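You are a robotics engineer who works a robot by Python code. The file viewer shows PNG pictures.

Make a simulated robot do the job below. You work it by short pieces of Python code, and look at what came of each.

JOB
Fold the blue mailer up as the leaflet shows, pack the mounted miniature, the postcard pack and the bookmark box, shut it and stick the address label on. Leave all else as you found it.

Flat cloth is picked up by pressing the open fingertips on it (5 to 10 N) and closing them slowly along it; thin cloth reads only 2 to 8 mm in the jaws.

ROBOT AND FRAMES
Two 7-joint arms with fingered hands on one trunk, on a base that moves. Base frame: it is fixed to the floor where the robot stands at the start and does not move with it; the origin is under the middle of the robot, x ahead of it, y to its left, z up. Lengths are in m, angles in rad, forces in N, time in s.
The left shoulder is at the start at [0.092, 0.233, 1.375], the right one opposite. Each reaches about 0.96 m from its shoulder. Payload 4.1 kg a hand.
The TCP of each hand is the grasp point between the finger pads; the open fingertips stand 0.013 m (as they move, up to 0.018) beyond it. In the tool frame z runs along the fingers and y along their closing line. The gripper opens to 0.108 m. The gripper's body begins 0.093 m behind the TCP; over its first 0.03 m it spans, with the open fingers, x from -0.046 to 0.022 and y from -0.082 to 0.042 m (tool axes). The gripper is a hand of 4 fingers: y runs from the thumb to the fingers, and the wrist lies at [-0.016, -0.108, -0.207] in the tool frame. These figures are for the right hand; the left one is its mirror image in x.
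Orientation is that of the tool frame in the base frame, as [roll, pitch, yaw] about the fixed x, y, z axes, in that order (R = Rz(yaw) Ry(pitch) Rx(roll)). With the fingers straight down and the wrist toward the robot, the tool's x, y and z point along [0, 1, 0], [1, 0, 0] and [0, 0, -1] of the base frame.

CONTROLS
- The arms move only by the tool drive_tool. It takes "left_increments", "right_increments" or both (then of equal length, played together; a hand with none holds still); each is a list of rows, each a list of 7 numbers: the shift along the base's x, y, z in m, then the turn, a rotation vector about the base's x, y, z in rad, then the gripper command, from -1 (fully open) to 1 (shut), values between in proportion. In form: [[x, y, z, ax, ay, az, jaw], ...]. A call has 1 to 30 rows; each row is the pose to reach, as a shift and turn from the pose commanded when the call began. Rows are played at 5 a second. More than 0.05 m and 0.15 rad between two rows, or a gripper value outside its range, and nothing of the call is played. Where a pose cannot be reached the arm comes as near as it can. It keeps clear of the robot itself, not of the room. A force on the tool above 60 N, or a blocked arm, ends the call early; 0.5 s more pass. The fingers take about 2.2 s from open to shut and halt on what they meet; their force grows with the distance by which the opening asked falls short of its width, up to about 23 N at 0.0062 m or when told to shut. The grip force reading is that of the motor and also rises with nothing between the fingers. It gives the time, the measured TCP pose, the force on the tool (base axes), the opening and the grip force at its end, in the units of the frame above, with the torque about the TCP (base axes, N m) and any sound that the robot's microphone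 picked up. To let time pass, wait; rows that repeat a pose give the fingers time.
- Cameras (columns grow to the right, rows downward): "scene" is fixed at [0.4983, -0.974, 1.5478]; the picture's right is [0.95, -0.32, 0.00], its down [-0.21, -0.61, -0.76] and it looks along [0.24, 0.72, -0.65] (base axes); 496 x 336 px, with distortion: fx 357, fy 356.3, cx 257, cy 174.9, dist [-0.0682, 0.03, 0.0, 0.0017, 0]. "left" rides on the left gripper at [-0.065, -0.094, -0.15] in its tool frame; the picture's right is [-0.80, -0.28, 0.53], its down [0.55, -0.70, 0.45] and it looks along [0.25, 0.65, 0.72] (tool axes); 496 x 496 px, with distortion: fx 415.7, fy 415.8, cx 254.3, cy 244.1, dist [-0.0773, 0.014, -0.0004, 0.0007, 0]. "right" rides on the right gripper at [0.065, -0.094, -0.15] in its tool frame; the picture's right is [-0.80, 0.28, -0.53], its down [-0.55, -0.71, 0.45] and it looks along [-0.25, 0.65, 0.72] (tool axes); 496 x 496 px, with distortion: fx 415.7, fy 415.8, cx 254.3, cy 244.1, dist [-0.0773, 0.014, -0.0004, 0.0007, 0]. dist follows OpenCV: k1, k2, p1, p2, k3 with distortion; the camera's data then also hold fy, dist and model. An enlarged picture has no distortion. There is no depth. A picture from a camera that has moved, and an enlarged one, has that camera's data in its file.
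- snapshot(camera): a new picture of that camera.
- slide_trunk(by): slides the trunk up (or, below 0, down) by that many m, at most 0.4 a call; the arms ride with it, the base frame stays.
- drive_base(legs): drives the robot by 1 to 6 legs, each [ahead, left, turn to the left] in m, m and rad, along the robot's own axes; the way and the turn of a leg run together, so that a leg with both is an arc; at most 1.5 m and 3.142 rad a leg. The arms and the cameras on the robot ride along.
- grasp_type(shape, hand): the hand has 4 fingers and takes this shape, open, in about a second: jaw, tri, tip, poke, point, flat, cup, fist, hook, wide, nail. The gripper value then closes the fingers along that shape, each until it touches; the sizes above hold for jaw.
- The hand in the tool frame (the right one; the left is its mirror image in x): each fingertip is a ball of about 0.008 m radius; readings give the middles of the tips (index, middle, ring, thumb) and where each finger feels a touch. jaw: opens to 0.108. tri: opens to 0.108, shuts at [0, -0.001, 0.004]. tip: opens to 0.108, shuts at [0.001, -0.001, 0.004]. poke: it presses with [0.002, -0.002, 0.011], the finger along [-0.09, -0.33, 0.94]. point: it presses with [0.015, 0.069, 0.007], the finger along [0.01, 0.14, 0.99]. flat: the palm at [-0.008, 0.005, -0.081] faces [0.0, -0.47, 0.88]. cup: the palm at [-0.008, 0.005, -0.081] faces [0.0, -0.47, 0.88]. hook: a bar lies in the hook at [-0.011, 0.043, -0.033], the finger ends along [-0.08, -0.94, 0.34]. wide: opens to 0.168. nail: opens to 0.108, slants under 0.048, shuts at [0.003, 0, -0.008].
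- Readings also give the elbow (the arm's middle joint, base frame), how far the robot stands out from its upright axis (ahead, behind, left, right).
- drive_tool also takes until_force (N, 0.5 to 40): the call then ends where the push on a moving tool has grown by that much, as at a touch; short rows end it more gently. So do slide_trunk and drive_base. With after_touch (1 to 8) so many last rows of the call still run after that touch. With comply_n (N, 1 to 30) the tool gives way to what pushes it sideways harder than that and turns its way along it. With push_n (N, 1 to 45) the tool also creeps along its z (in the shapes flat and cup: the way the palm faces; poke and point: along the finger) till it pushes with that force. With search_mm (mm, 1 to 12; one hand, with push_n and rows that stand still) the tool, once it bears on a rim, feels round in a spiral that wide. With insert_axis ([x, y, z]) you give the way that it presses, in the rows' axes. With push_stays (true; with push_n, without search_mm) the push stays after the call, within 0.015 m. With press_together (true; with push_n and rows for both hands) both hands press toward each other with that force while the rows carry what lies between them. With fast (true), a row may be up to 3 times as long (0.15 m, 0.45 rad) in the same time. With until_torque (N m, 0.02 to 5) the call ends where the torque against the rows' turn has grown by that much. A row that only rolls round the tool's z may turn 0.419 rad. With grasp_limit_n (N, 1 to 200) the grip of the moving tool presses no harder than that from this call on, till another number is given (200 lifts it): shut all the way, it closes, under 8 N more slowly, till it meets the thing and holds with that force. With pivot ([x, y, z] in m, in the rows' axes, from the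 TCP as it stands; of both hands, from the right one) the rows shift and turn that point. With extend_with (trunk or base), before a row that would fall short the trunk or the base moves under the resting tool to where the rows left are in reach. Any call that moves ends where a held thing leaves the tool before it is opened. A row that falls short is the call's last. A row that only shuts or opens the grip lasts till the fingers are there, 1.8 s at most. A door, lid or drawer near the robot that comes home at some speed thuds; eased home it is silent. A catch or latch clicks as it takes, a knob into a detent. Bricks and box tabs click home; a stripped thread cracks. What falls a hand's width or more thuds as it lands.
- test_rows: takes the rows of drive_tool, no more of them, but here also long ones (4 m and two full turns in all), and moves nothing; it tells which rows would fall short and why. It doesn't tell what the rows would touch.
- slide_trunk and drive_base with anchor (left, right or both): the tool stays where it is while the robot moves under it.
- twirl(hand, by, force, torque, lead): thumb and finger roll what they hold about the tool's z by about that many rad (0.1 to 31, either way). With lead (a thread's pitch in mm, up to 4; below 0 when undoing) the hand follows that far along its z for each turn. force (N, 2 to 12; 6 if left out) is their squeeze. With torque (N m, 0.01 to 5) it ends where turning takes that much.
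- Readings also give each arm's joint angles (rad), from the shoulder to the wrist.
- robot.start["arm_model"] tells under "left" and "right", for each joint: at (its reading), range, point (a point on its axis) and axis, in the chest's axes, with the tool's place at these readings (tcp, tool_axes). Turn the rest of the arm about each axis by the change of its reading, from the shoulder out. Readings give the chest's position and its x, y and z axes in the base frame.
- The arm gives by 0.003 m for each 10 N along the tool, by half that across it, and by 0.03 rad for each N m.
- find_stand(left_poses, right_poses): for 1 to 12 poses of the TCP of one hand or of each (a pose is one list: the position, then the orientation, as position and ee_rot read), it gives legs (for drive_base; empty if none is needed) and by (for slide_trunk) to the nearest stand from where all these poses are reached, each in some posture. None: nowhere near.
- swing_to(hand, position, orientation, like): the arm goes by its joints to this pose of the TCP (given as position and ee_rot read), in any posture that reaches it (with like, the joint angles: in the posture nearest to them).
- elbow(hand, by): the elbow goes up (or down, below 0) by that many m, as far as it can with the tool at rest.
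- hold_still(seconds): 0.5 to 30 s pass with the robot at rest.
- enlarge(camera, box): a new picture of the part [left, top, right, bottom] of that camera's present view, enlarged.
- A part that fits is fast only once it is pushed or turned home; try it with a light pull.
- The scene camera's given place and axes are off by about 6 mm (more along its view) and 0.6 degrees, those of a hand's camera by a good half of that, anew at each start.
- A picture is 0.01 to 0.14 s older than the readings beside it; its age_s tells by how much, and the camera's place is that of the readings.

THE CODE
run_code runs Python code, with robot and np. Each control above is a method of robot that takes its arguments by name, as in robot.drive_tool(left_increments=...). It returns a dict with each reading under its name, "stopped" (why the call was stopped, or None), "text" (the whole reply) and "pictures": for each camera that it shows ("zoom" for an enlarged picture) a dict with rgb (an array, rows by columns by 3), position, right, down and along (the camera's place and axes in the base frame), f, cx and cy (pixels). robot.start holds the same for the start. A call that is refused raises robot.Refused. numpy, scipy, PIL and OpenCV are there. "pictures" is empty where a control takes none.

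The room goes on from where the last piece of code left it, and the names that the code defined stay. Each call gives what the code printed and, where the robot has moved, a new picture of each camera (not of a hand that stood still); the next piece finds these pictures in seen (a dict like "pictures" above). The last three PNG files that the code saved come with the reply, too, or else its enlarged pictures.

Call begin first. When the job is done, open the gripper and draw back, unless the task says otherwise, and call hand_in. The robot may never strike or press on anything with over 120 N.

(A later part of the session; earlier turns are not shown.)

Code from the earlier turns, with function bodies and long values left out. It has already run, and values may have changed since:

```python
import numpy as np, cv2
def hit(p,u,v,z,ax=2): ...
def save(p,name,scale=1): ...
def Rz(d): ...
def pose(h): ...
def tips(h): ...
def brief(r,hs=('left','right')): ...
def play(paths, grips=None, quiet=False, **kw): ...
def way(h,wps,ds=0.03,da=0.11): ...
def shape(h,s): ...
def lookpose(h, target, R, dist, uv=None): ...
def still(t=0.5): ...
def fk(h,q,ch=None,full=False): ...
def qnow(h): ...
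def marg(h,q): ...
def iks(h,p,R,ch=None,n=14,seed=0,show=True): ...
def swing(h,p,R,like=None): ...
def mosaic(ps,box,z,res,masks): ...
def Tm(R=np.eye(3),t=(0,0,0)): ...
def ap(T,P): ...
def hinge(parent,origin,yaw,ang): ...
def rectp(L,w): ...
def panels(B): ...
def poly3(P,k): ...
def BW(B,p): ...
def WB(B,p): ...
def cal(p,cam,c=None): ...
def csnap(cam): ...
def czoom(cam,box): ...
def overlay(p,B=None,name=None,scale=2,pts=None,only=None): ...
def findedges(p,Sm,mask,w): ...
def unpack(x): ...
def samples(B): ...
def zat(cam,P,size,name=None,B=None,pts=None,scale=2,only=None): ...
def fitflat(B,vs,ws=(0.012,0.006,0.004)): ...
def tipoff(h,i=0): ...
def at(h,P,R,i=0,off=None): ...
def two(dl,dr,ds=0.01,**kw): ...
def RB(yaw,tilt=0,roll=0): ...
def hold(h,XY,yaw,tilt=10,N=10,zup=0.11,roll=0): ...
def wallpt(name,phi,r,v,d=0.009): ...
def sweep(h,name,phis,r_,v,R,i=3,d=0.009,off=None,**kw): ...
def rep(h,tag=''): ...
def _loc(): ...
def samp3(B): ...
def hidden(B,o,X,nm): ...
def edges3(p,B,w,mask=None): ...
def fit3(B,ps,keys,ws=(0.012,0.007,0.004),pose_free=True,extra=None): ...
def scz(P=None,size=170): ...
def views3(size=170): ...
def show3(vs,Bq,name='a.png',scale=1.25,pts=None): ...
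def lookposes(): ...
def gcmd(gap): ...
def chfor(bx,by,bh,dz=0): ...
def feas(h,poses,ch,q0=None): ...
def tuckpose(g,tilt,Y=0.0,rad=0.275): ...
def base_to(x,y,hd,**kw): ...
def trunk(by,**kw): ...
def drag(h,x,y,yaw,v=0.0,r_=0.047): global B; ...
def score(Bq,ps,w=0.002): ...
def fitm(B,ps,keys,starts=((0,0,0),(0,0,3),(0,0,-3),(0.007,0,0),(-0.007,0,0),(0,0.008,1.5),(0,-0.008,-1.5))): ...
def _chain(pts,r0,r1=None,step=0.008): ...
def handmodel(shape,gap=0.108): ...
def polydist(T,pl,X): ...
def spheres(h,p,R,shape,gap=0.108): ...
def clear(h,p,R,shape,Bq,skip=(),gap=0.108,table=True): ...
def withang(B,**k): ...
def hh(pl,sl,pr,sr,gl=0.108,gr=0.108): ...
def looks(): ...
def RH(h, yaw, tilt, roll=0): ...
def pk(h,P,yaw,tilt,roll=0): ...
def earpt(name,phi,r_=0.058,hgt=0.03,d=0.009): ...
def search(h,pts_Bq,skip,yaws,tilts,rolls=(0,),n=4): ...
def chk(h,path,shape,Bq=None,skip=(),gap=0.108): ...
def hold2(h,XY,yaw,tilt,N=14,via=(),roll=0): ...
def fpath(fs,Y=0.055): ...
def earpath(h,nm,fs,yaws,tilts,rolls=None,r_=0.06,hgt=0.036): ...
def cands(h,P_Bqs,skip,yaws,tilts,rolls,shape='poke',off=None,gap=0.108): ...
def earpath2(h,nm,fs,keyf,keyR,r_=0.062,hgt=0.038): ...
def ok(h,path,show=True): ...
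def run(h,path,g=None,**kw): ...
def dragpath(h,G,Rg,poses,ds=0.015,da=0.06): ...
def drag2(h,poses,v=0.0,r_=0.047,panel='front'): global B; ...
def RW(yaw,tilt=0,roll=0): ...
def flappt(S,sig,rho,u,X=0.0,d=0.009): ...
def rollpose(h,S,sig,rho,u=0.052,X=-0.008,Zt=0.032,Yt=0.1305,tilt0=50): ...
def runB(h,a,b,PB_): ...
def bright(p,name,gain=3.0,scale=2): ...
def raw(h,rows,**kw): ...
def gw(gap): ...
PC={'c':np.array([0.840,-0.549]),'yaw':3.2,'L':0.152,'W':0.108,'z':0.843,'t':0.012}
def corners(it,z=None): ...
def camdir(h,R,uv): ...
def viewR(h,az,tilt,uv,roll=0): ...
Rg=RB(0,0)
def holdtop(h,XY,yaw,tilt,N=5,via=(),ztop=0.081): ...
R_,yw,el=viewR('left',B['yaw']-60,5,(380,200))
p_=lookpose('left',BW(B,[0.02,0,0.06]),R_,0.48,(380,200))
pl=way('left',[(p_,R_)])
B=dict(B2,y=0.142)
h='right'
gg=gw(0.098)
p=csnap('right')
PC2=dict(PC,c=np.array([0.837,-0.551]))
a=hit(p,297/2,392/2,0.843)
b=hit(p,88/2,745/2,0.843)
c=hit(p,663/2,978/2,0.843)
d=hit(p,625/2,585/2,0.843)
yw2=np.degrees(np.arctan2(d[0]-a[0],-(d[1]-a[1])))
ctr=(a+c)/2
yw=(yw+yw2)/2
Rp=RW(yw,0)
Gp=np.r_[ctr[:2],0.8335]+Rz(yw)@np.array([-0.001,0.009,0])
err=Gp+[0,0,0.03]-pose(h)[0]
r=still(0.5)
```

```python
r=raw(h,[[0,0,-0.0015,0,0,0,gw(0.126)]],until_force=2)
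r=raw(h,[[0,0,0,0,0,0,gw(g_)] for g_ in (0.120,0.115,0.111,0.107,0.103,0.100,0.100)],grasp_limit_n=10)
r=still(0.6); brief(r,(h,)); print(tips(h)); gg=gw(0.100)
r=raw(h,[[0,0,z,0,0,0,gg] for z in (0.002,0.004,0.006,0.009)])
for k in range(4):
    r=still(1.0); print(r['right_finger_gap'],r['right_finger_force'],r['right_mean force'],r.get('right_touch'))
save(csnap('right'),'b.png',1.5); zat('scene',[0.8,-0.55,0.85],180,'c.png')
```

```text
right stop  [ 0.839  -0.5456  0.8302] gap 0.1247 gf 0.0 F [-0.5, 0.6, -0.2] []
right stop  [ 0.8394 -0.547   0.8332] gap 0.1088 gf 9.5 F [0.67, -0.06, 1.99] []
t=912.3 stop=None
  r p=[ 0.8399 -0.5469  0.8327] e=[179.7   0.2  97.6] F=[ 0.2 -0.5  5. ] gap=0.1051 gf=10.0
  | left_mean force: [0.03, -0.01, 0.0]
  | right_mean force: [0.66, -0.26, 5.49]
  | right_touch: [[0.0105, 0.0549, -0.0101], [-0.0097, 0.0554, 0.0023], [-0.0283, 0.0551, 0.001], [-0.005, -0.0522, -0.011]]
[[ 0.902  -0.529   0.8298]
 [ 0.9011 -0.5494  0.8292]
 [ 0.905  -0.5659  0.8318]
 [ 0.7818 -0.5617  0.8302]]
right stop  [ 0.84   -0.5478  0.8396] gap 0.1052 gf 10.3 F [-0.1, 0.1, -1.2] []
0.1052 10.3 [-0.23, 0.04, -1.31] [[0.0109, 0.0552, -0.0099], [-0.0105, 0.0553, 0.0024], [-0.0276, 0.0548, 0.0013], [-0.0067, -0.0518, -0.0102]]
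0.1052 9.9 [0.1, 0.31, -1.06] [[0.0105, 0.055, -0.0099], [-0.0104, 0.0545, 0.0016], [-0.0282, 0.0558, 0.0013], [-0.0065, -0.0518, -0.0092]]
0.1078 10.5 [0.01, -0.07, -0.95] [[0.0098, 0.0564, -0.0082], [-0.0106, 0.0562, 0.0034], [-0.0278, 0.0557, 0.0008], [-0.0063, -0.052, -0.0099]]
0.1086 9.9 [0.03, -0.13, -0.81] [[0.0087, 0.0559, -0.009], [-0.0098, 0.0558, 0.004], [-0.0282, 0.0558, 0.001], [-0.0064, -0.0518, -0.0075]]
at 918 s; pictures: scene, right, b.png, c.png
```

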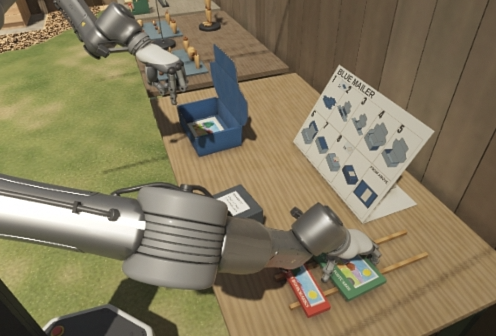

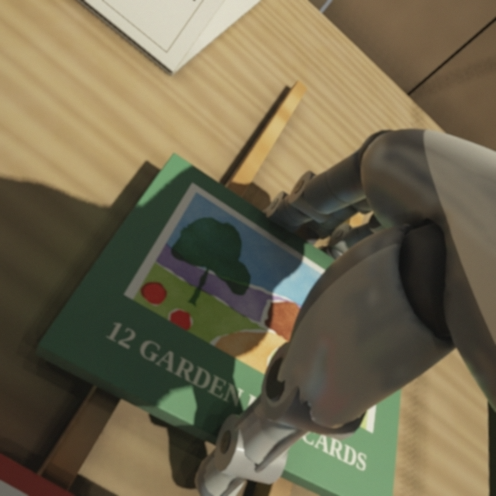

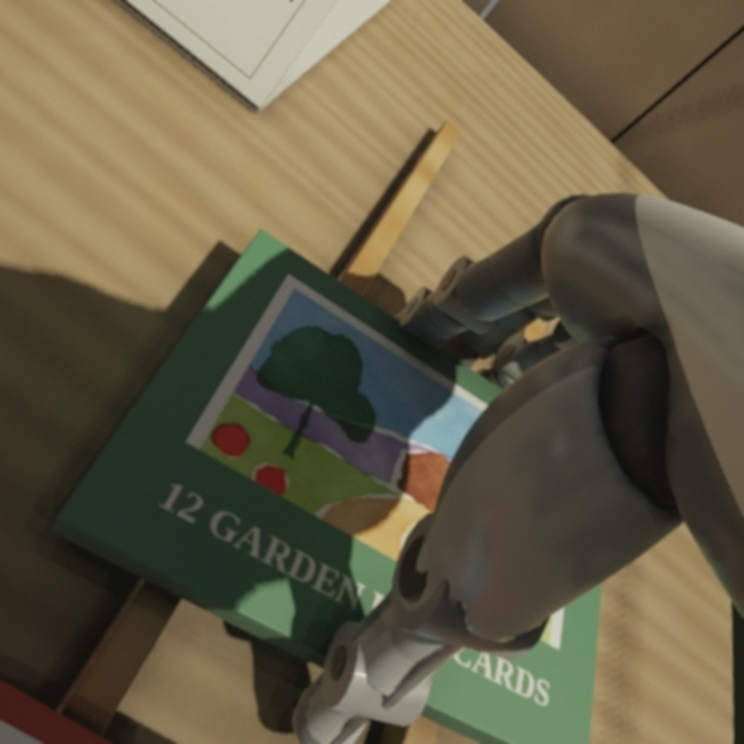

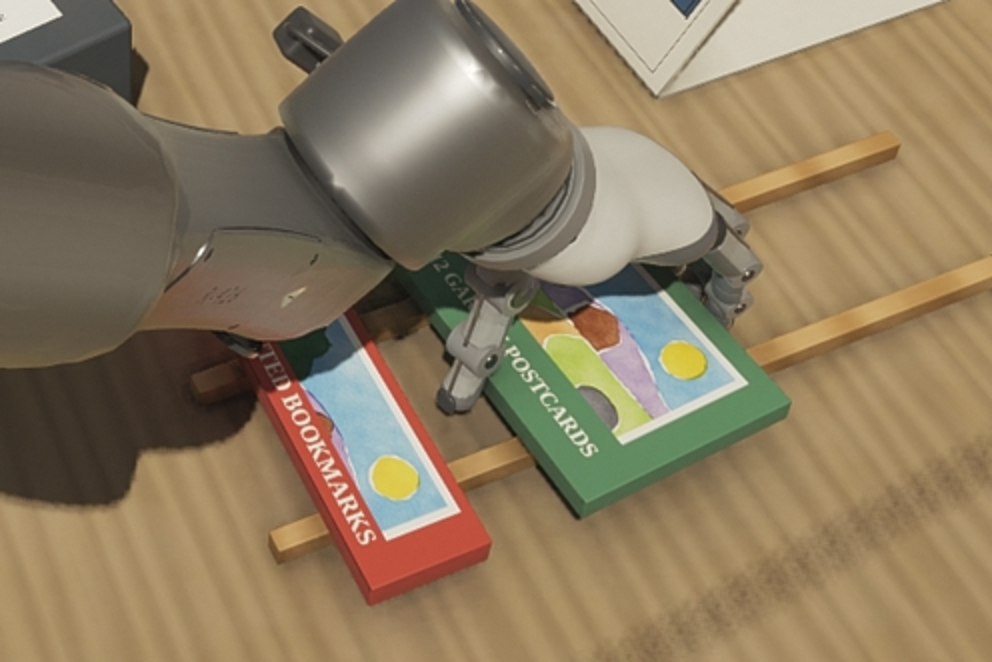

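```python
for k in range(8):
    r=still(1.0); print(r['right_finger_gap'],r['right_finger_force'],r['right_mean force'],r.get('right_touch'),np.array(r['right_fingertips'])[[0,3]].ravel())
save(csnap('right'),'b.png',1.5); zat('scene',[0.8,-0.55,0.85],110,'c.png')
```

```text
0.1086 9.9 [0.34, 0.1, -1.51] [[0.0091, 0.0558, -0.0081], [-0.0101, 0.056, 0.0027], [-0.0279, 0.0561, 0.0011], [-0.0055, -0.0524, -0.0091]] [ 0.0076  0.066   0.002  -0.0075 -0.061   0.0014]
0.1086 9.9 [-0.03, 0.42, -0.72] [[0.0089, 0.0559, -0.0082], [-0.0099, 0.0562, 0.0029], [-0.0279, 0.0556, 0.0014], [-0.0062, -0.0522, -0.0087]] [ 0.0076  0.066   0.002  -0.0075 -0.061   0.0014]
0.1086 10.2 [-0.06, 0.05, -1.17] [[0.0096, 0.0557, -0.0077], [-0.0105, 0.0553, 0.0032], [-0.0281, 0.0558, 0.0004], [-0.0049, -0.0523, -0.0098]] [ 0.0076  0.066   0.002  -0.0075 -0.061   0.0014]
0.1108 10.0 [-0.11, 0.11, -1.25] [[0.0092, 0.0558, -0.0085], [-0.0098, 0.0555, 0.0021], [-0.027, 0.0559, 0.0001], [-0.0063, -0.0517, -0.009]] [ 0.0085  0.0642  0.0037 -0.0069 -0.06    0.0016]
0.1108 10.1 [-0.09, 0.08, -1.14] [[0.0088, 0.0554, -0.0086], [-0.0099, 0.0563, 0.0023], [-0.0271, 0.055, 0.0015], [-0.0061, -0.0507, -0.0086]] [ 0.0085  0.0642  0.0037 -0.0069 -0.06    0.0016]
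0.106 9.5 [-0.04, -0.23, -1.0] [[0.0089, 0.0566, -0.0093], [-0.0099, 0.0562, 0.0032], [-0.0277, 0.0563, 0.0009], [-0.0056, -0.0508, -0.0105]] [ 0.0088  0.0652  0.0031 -0.0067 -0.0588  0.0017]
0.106 9.7 [0.16, -0.25, -0.92] [[0.0085, 0.056, -0.0088], [-0.0103, 0.0555, 0.003], [-0.0281, 0.0556, 0.0008], [-0.0058, -0.0515, -0.0108]] [ 0.0088  0.0652  0.0031 -0.0067 -0.0588  0.0017]
0.106 10.7 [-0.28, -0.07, -1.14] [[0.0093, 0.0555, -0.0087], [-0.0102, 0.0559, 0.0032], [-0.0287, 0.0558, 0.0014], [-0.006, -0.0508, -0.0103]] [ 0.0088  0.0652  0.0031 -0.0067 -0.0588  0.0017]
at 926 s; pictures: scene, b.png, c.png
```

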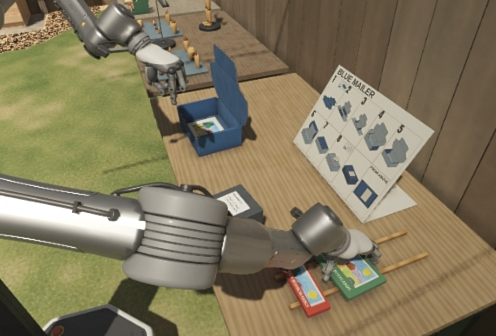

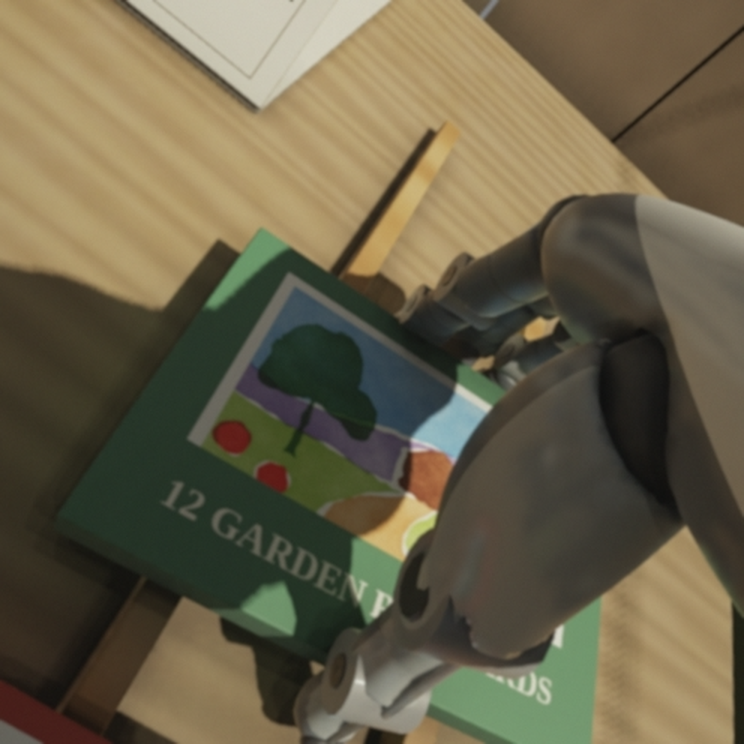

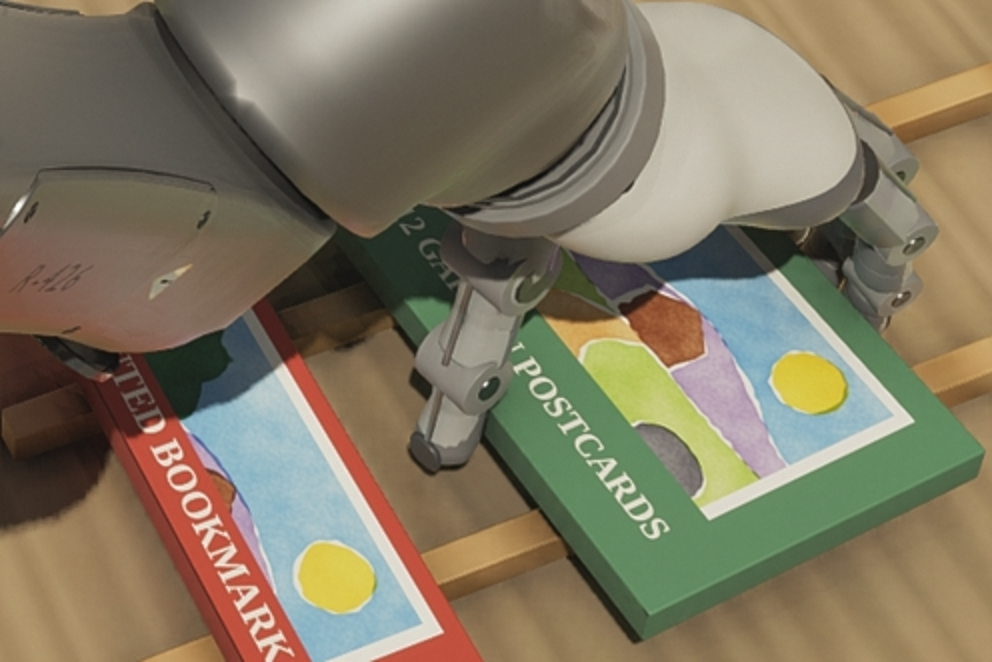

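```python
r=run('right',way('right',[([0.838,-0.547,0.885],Rp),([0.78,-0.52,0.945],RW(7,0)),([0.65,-0.46,0.955],RW(6.6,0))],ds=0.015),gg)
r=still(0.6); brief(r,('right',))
assert r['right_finger_force']>6
r=base_to(-0.01,-0.331,0); r=base_to(-0.01,0.19,0)
r=still(0.6); brief(r)
assert r['right_finger_force']>6
R_,yw,el=viewR('left',B['yaw']-84,5,(380,200)); p_=lookpose('left',BW(B,[0,0,0.06]),R_,0.43,(380,200)); pl=way('left',[(p_,R_)]); print(chk('left',pl,'poke')); run('left',pl); VL=(p_,R_)
Rg=RB(0,0)
run('right',way('right',[(BW(B,[-0.02,0.008,0.12]),Rg),(BW(B,[-0.008,0.008,0.105]),Rg)],ds=0.015),gg,until_force=2)
r=still(0.8); brief(r,('right',)); print(WB(B,tips('right')))
overlay(csnap('left'),B,'a.png',2); overlay(csnap('right'),B,'b.png',1.5); zat('scene',BW(B,[0,0,0.08]),130,'c.png',B=B,scale=2)
```

```text
t=930.7 stop=None
  r p=[ 0.6485 -0.4592  0.9547] e=[-179.8    0.1   97.1] F=[-0.5  0.8 -0.5] gap=0.1053 gf=9.9
  | left_mean force: [-0.13, 0.05, 0.18]
  | right_mean force: [0.08, -0.31, -0.93]
  | right_touch: [[0.0089, 0.0557, -0.0062], [-0.01, 0.0564, 0.0041], [-0.0284, 0.0563, 0.0016], [-0.0063, -0.0511, -0.0096]]
base [-0.0114, -0.328, 0.002] None
base [-0.0105, 0.1966, 0.013] None
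t=936.5 stop=None
  l p=[0.4917 0.4338 1.1005] e=[169.9   0.3  50.9] F=[ 0.5 -0.6  0. ] gap=0.0000 gf=0.1
  r p=[0.6026 0.0701 0.9561] e=[-179.9    0.1   97.5] F=[-0.5  0.5 -1.5] gap=0.1085 gf=10.1
  | left_mean force: [0.15, 0.11, 0.04]
  | right_mean force: [-0.5, -0.28, -0.76]
  | right_touch: [[0.0087, 0.0561, -0.0047], [-0.0109, 0.0563, 0.0034], [-0.0275, 0.056, 0.0012], [-0.0058, -0.051, -0.0075]]
(0.0374, 'itip', 'wingL')
t=944.1 stop=None
  r p=[0.6508 0.1493 0.9254] e=[-179.7    0.    97. ] F=[-0.7 -0.5 -1.1] gap=0.1081 gf=9.7
  | left_mean force: [0.06, 0.21, 0.28]
  | right_mean force: [0.21, -0.1, -1.4]
  | right_touch: [[0.0098, 0.0564, -0.0031], [-0.01, 0.056, 0.0041], [-0.0278, 0.0562, 0.0005], [-0.0058, -0.0508, -0.008]]
[[ 0.057   0.0177  0.1014]
 [ 0.0546 -0.0018  0.1   ]
 [ 0.0552 -0.0194  0.1037]
 [-0.0683  0.0007  0.1023]]
at 944 s; pictures: scene, right, left, a.png, b.png, c.png
```

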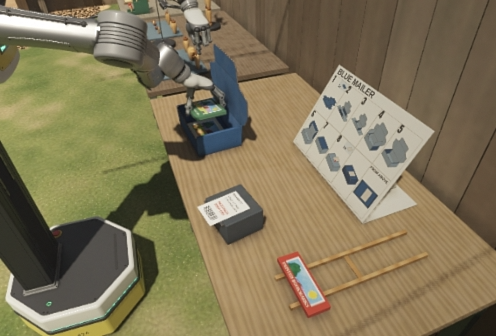

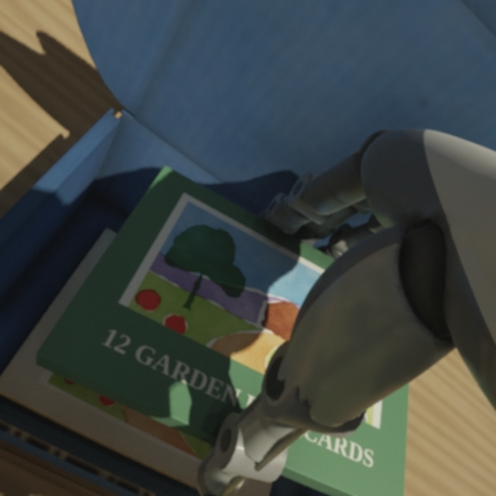

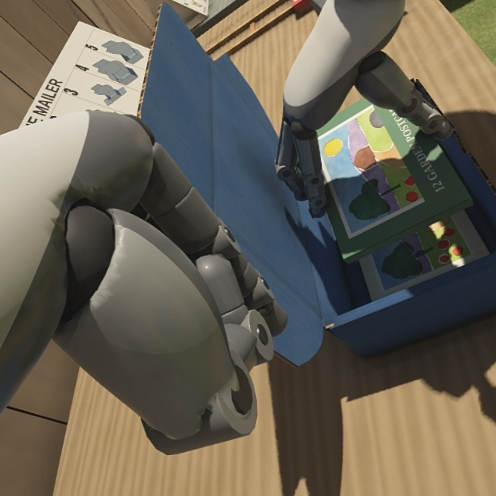

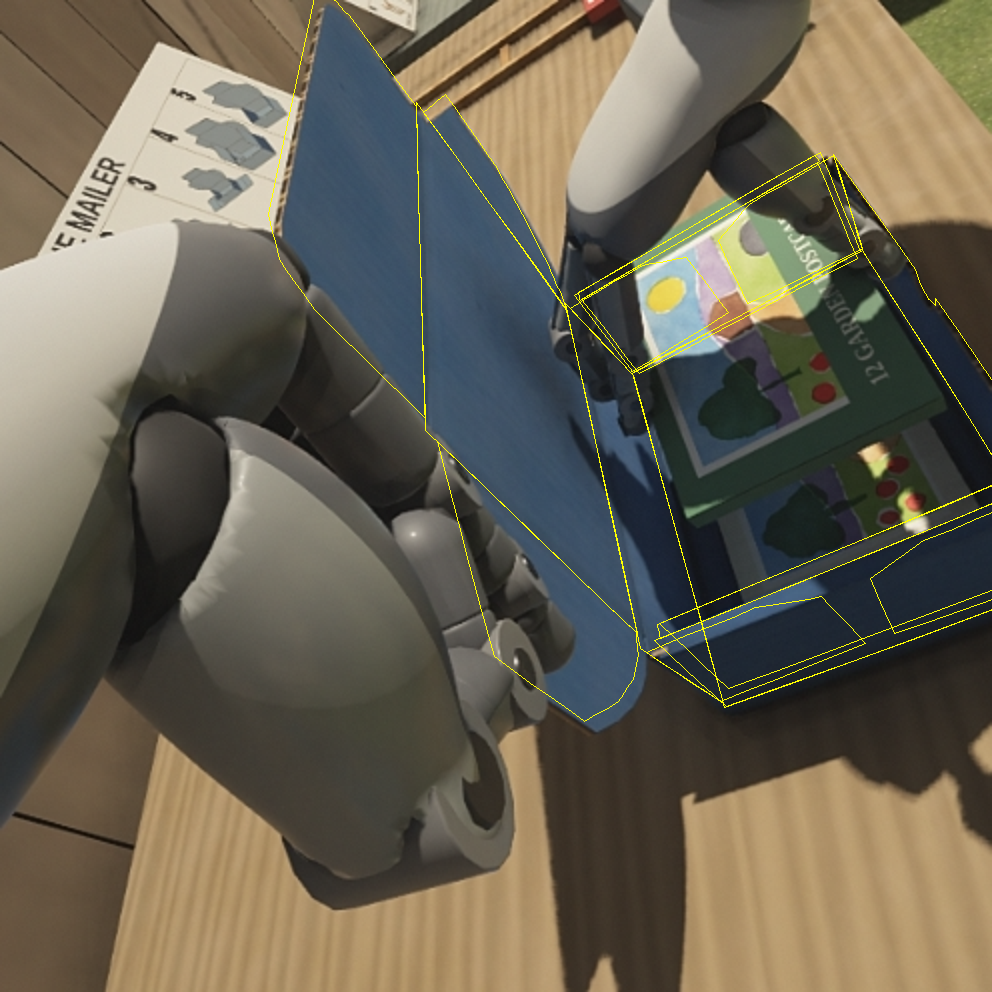

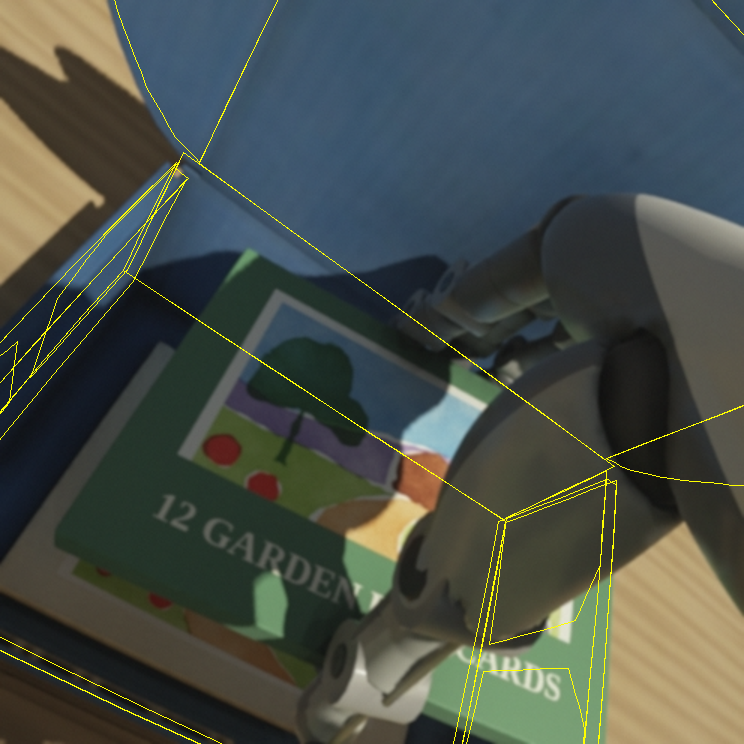

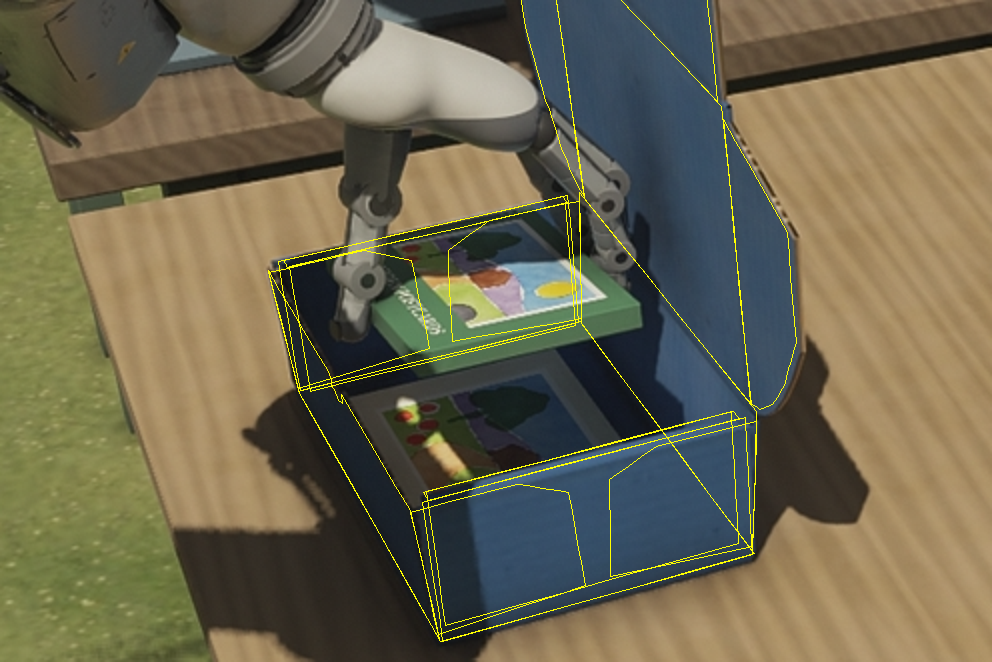

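```python
pr=way('right',[(BW(B,[-0.003,0.008,0.095]),Rg),(BW(B,[-0.003,0.008,0.045]),Rg)],ds=0.012)
r=play({'right':pr},{'right':gg},quiet=True)
pr=way('right',[(BW(B,[-0.003,0.008,0.014]),Rg)],ds=0.004)
r=play({'right':pr},{'right':gg},quiet=True,until_force=2.5); print(r['stopped'])
r=still(0.6); brief(r,('right',)); print(WB(B,tips('right')))
zat('left',BW(B,[0,0,0.04]),260,'a.png',scale=1.8); save(csnap('right'),'b.png',1.5); zat('scene',BW(B,[0,0,0.08]),130,'c.png',scale=2)
```

```text
stopped in row 8 (right hand): the force on the tool changed by as much as was asked; the commanded pose now lies on the row's line, as far along as the tool got
t=949.3 stop=None
  r p=[0.6541 0.1502 0.8409] e=[179.9   0.3  96.4] F=[0.6 0.5 0.1] gap=0.1086 gf=9.9
  | left_mean force: [-0.05, -0.32, -0.1]
  | right_mean force: [0.15, -0.11, 0.15]
  | right_touch: [[0.0088, 0.0564, -0.0037], [-0.0102, 0.0563, 0.0035], [-0.0267, 0.0558, 0.0001], [-0.0062, -0.0516, -0.007]]
[[ 0.0596  0.0161  0.0174]
 [ 0.057  -0.0015  0.0167]
 [ 0.0572 -0.0185  0.0185]
 [-0.0648  0.0018  0.0184]]
at 949 s; pictures: scene, right, a.png, b.png, c.png
```

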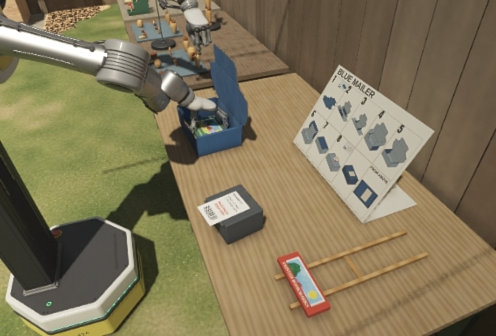

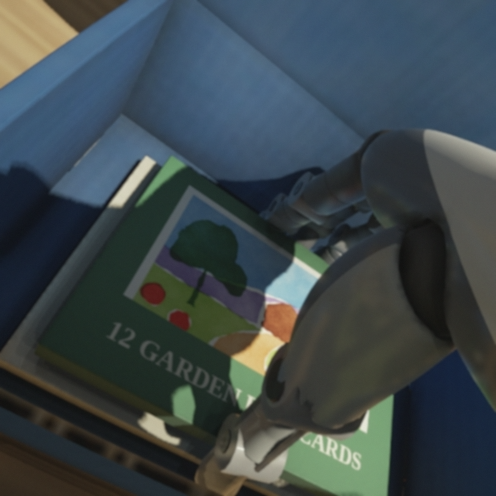

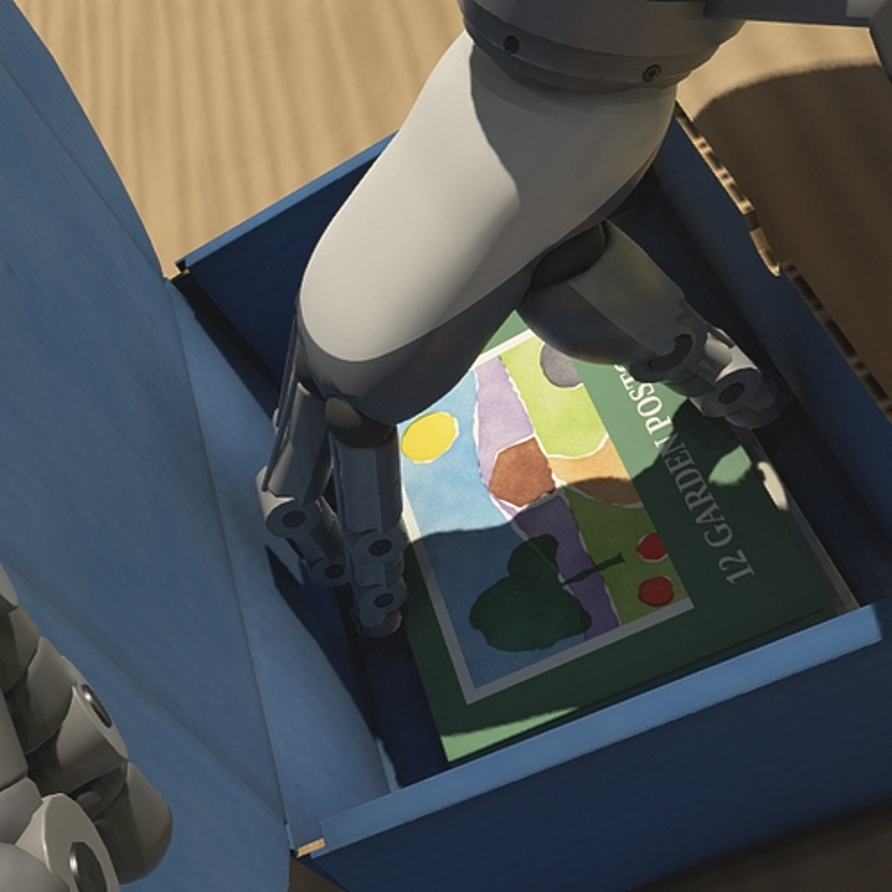

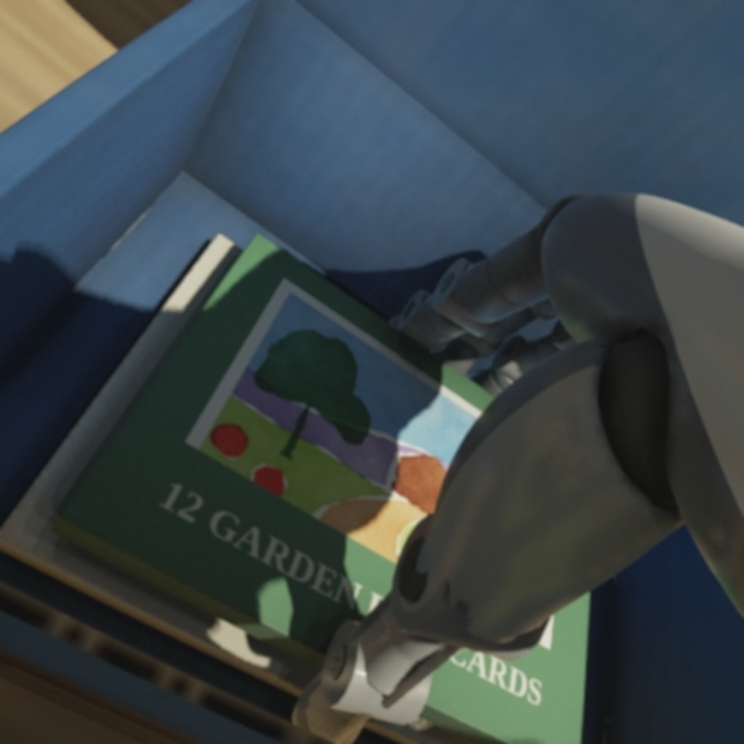

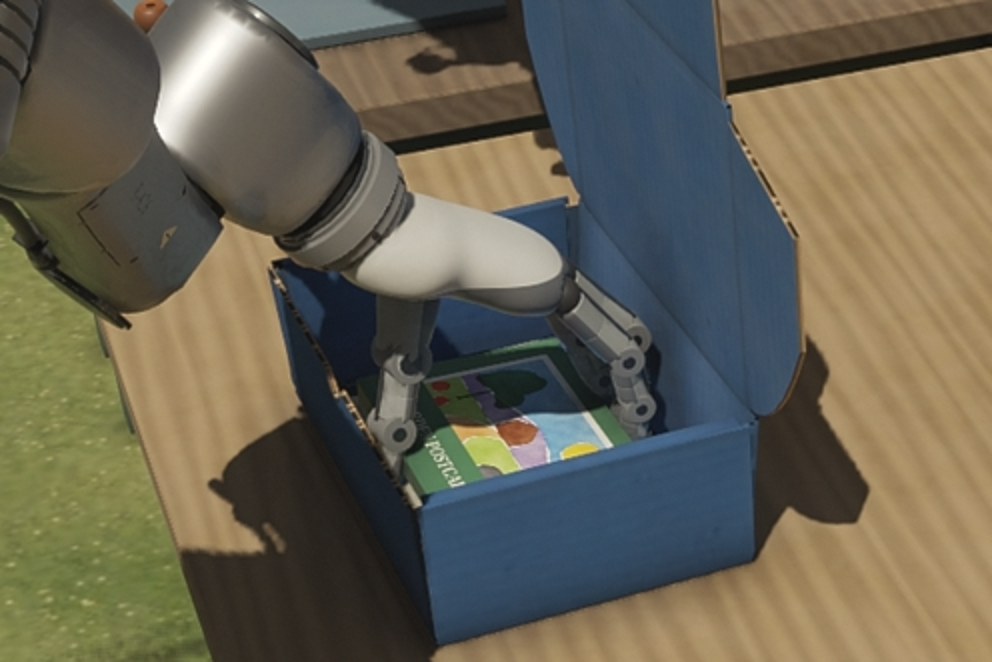

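```python
g1=gw(0.116)
r=raw(h,[[0,0,0,0,0,0,g1]]*3); r=still(0.6); print(r['right_finger_gap'],r['right_mean force'],r.get('right_touch'))
r=raw(h,[[0,0,z,0,0,0,g1] for z in (0.003,0.006,0.01,0.015,0.02)]); r=still(0.6); print(r['right_finger_gap'],r['right_mean force'],r.get('right_touch'))
zat('left',BW(B,[0,0,0.04]),260,'a.png',scale=1.8); save(csnap('right'),'b.png',1.5); zat('scene',BW(B,[0,0,0.08]),130,'c.png',scale=2)
```

```text
right stop  [0.6544 0.1502 0.841 ] gap 0.1122 gf 0.0 F [0.46, -0.02, 0.21] []
0.115 [0.43, 0.36, 0.08] [None, None, None, [-0.0041, -0.0729, -0.0014]]
right stop  [0.6562 0.1502 0.8596] gap 0.1168 gf 0.0 F [0.0, -0.1, 0.8] []
0.1169 [0.01, -0.26, -0.04] None
at 954 s; pictures: scene, right, a.png, b.png, c.png
```

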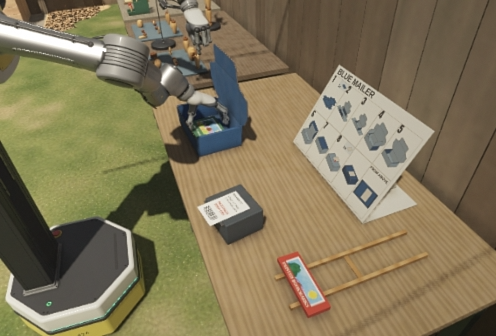

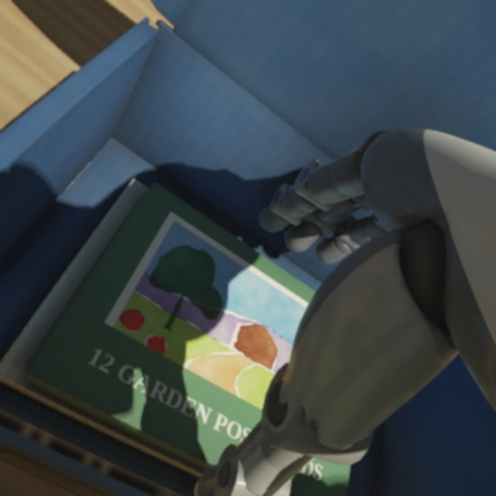

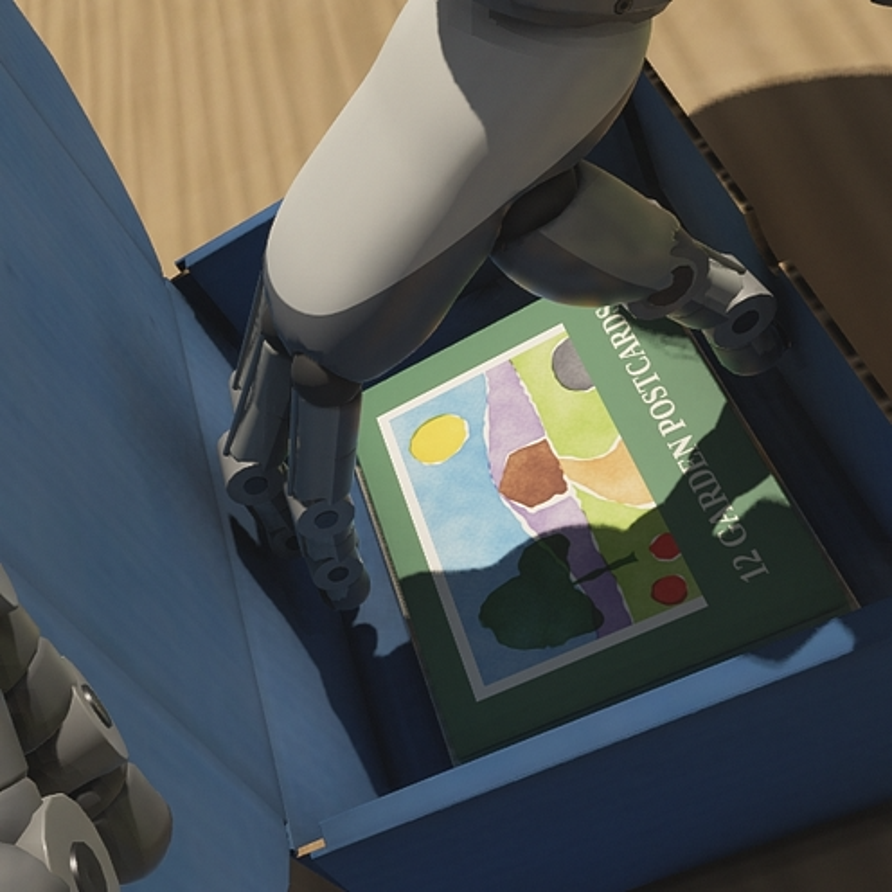

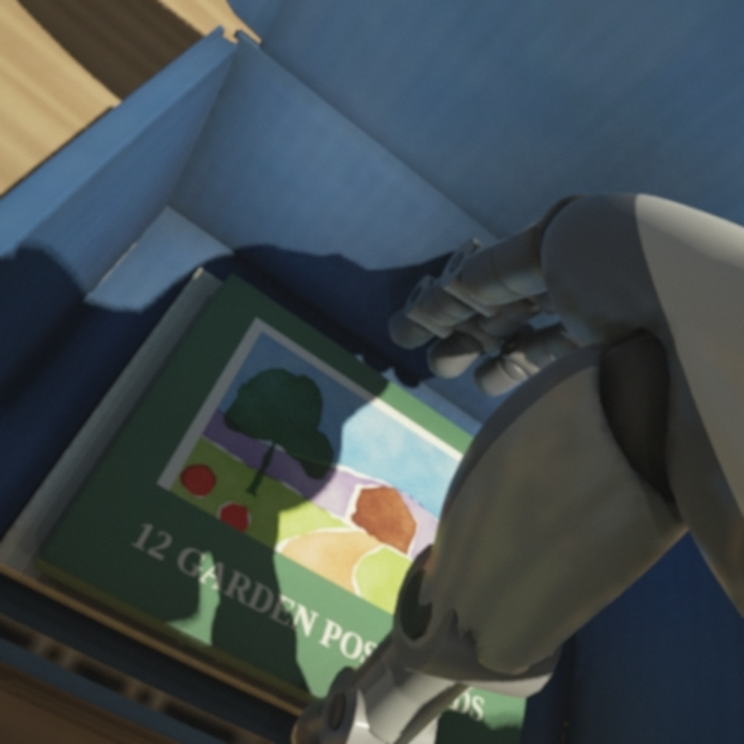

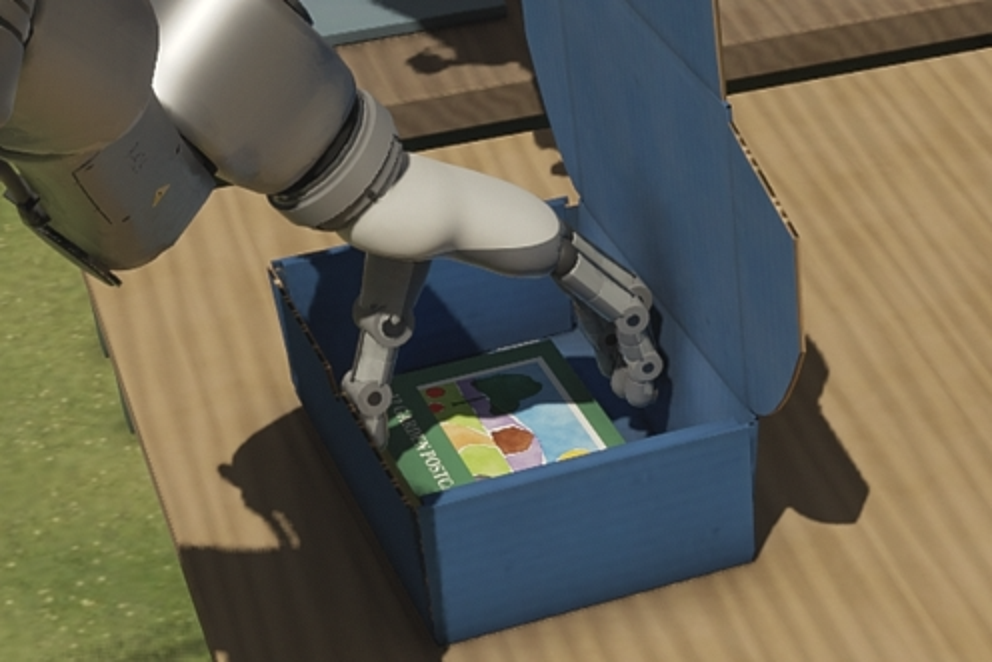

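```python
r=raw('right',[[0,0,0.004,0,0,0,gw(0.105)],[0,0,0.009,0,0,0,gw(0.095)],[0,0,0.015,0,0,0,gw(0.085)]])
run('right',way('right',[(BW(B,[-0.005,0.008,0.11]),Rg),(BW(B,[-0.07,-0.09,0.19]),Rg)],ds=0.025),gw(0.085))
run('left',way('left',[([0.60,0.40,1.12],RW(-55,10)),([0.50,0.44,1.1],RW(-40,10))]))
shape('right','jaw'); still(0.5)
r=base_to(-0.06,-0.334,0)
BM=dict(c=np.array([0.725,-0.555]),yaw=3.3,L=0.16,W=0.055,z=0.847)
Rp=RW(3.3,0)
run('right',way('right',[([0.70,-0.61,0.95],Rp)],ds=0.03),gcmd(0.085))
r=still(0.8); brief(r,('right',)); print(tips('right'),qnow('right'))
pA=csnap('right'); overlay(pA,None,'b.png',2,pts=corners(BM)); pL=zat('left',[0.725,-0.555,0.847],150,'a.png',pts=corners(BM))
```

```text
right stop  [0.6564 0.1506 0.8752] gap 0.0856 gf 0.1 F [-0.3, -0.3, -0.1] []
right jaw [[0.0086, 0.0606, 0.0047], [-0.0088, 0.0617, 0.0039], [-0.0277, 0.062, 0.0004], [-0.0066, -0.061, 0.0015]] None
base [-0.0683, -0.3369, -0.009] None
t=968.1 stop=None
  r p=[ 0.6993 -0.6104  0.9505] e=[179.8   0.3  93.2] F=[-0.1 -0.9 -0.7] gap=0.0843 gf=0.1
  | left_mean force: [-0.09, 0.01, -0.19]
  | right_mean force: [0.2, 0.47, -0.14]
[[ 0.7492 -0.5978  0.9459]
 [ 0.7493 -0.6178  0.9472]
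 [ 0.7523 -0.6351  0.951 ]
 [ 0.6482 -0.619   0.9476]] [ 1.37   0.929 -1.922  1.517  0.721 -0.56   1.489]
at 968 s; pictures: scene, right, left, b.png, a.png
```

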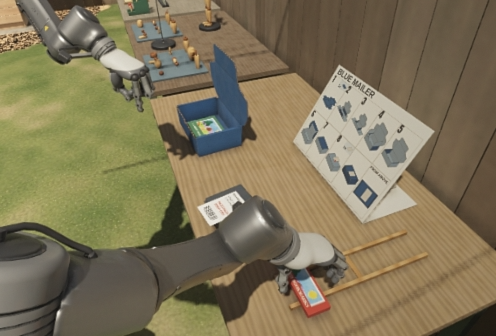

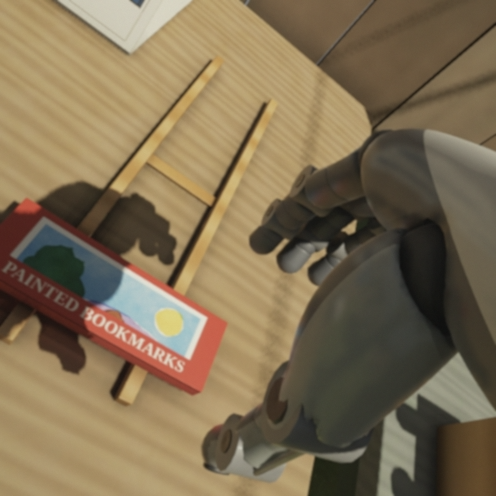

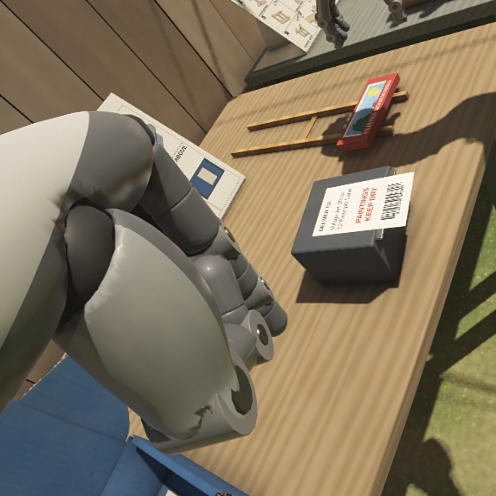

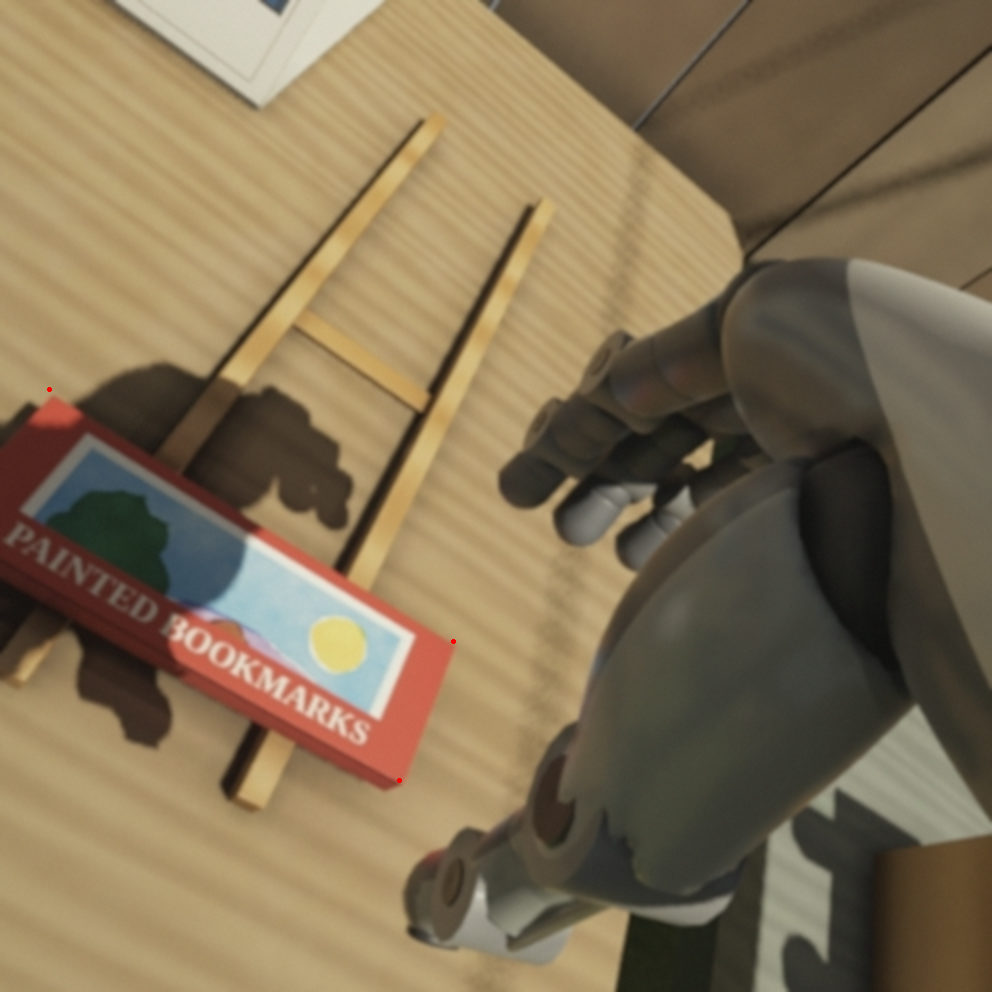

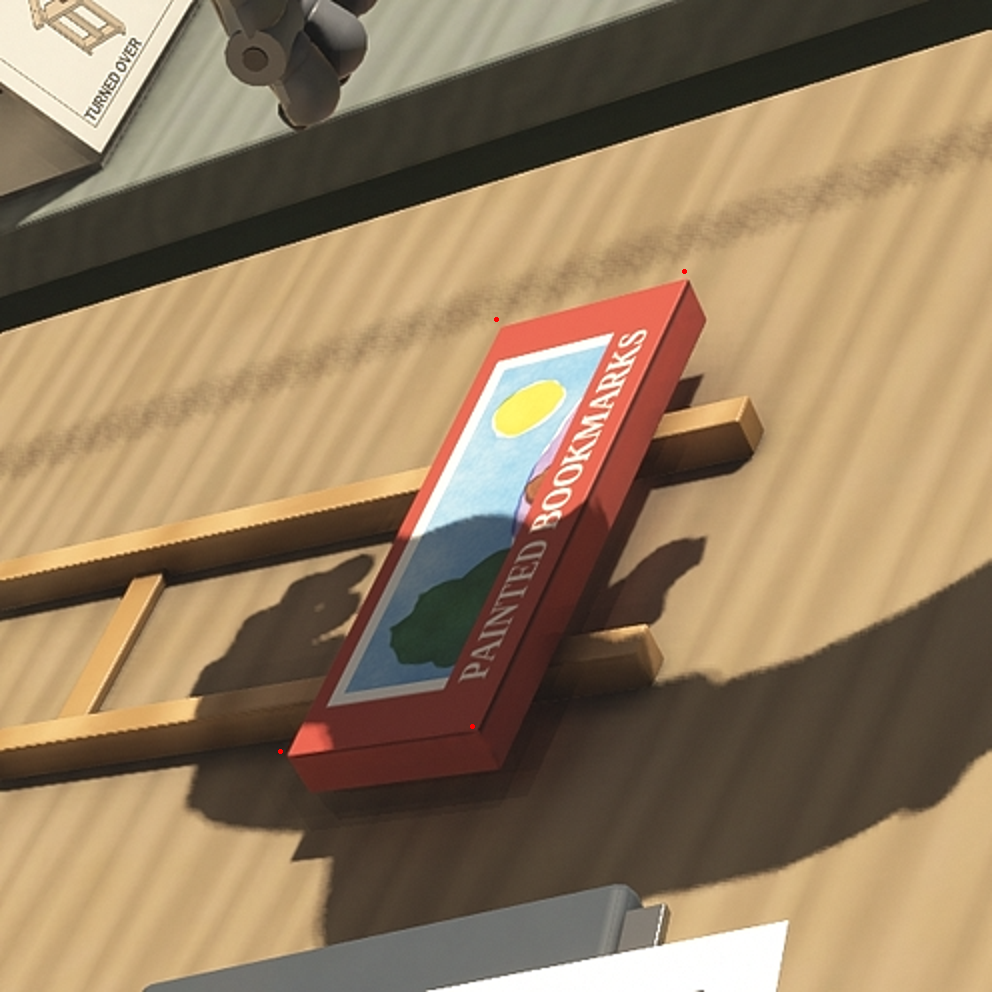

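```python
Gp=np.array([0.7235,-0.5485,0.838]); g0=gcmd(0.078)
run(h,way(h,[(Gp+[0,0,0.045],Rp)],ds=0.02),g0); still(0.5); print(tips(h))
r=play({h:way(h,[(Gp,Rp)],ds=0.004)},{h:g0},until_force=2,quiet=True); print(r['stopped'])
r=still(0.5); print(pose(h)[0],tips(h),r.get('right_touch'))
assert tips(h)[0][2]<0.838
gg=gcmd(0.045)
r=raw(h,[[0,0,0,0,0,0,gcmd(g_)] for g_ in (0.07,0.063,0.057,0.052,0.045,0.045,0.045)],grasp_limit_n=10)
r=still(0.6); brief(r,(h,)); print(tips(h))
r=raw(h,[[0,0,z,0,0,0,gg] for z in (0.002,0.004,0.007,0.011)])
for k in range(3):
    r=still(1.0); print(r['right_finger_gap'],r['right_finger_force'],r['right_mean force'],r.get('right_touch'))
save(csnap('right'),'b.png',1.5); zat('left',[0.725,-0.555,0.86],150,'a.png',scale=1.5)
```

```text
[[ 0.7686 -0.5338  0.8787]
 [ 0.7699 -0.554   0.8783]
 [ 0.771  -0.5694  0.882 ]
 [ 0.6756 -0.5532  0.8805]]
None
[ 0.7248 -0.5509  0.8381] [[ 0.771  -0.5389  0.8343]
 [ 0.7723 -0.5591  0.8339]
 [ 0.7734 -0.5745  0.8376]
 [ 0.678  -0.5583  0.8361]] None
right stop  [ 0.7232 -0.5489  0.8388] gap 0.0504 gf 9.7 F [0.1, 0.06, 0.09] []
t=977.8 stop=None
  r p=[ 0.7233 -0.549   0.8389] e=[-179.8   -0.1   93.2] F=[-0.6  0.   0. ] gap=0.0504 gf=10.1
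  | left_mean force: [0.04, -0.25, -0.13]
  | right_mean force: [0.07, 0.25, -0.04]
  | right_touch: [[0.0081, 0.0277, 0.004], [-0.0104, 0.0284, 0.0039], [-0.0266, 0.0281, 0.0005], [-0.0029, -0.027, 0.0022]]
[[ 0.7556 -0.5387  0.8339]
 [ 0.7578 -0.5572  0.8337]
 [ 0.7587 -0.5736  0.8387]
 [ 0.6903 -0.5545  0.8364]]
right stop  [ 0.7239 -0.5509  0.8505] gap 0.0508 gf 9.9 F [-0.2, -0.3, -0.7] []
0.0506 10.3 [0.1, -0.02, -0.39] [[0.0091, 0.0276, 0.0038], [-0.0103, 0.0281, 0.0041], [-0.0278, 0.0278, 0.0002], [-0.0022, -0.0266, 0.003]]
0.0508 10.1 [-0.03, -0.25, -0.13] [[0.0086, 0.0278, 0.0045], [-0.0099, 0.028, 0.0036], [-0.0275, 0.0272, 0.0], [-0.003, -0.0271, 0.0034]]
0.0508 10.1 [-0.19, -0.09, -0.42] [[0.0082, 0.0266, 0.0046], [-0.0106, 0.0286, 0.0043], [-0.0271, 0.0275, -0.0002], [-0.0029, -0.0263, 0.0029]]
at 982 s; pictures: scene, right, b.png, a.png
```

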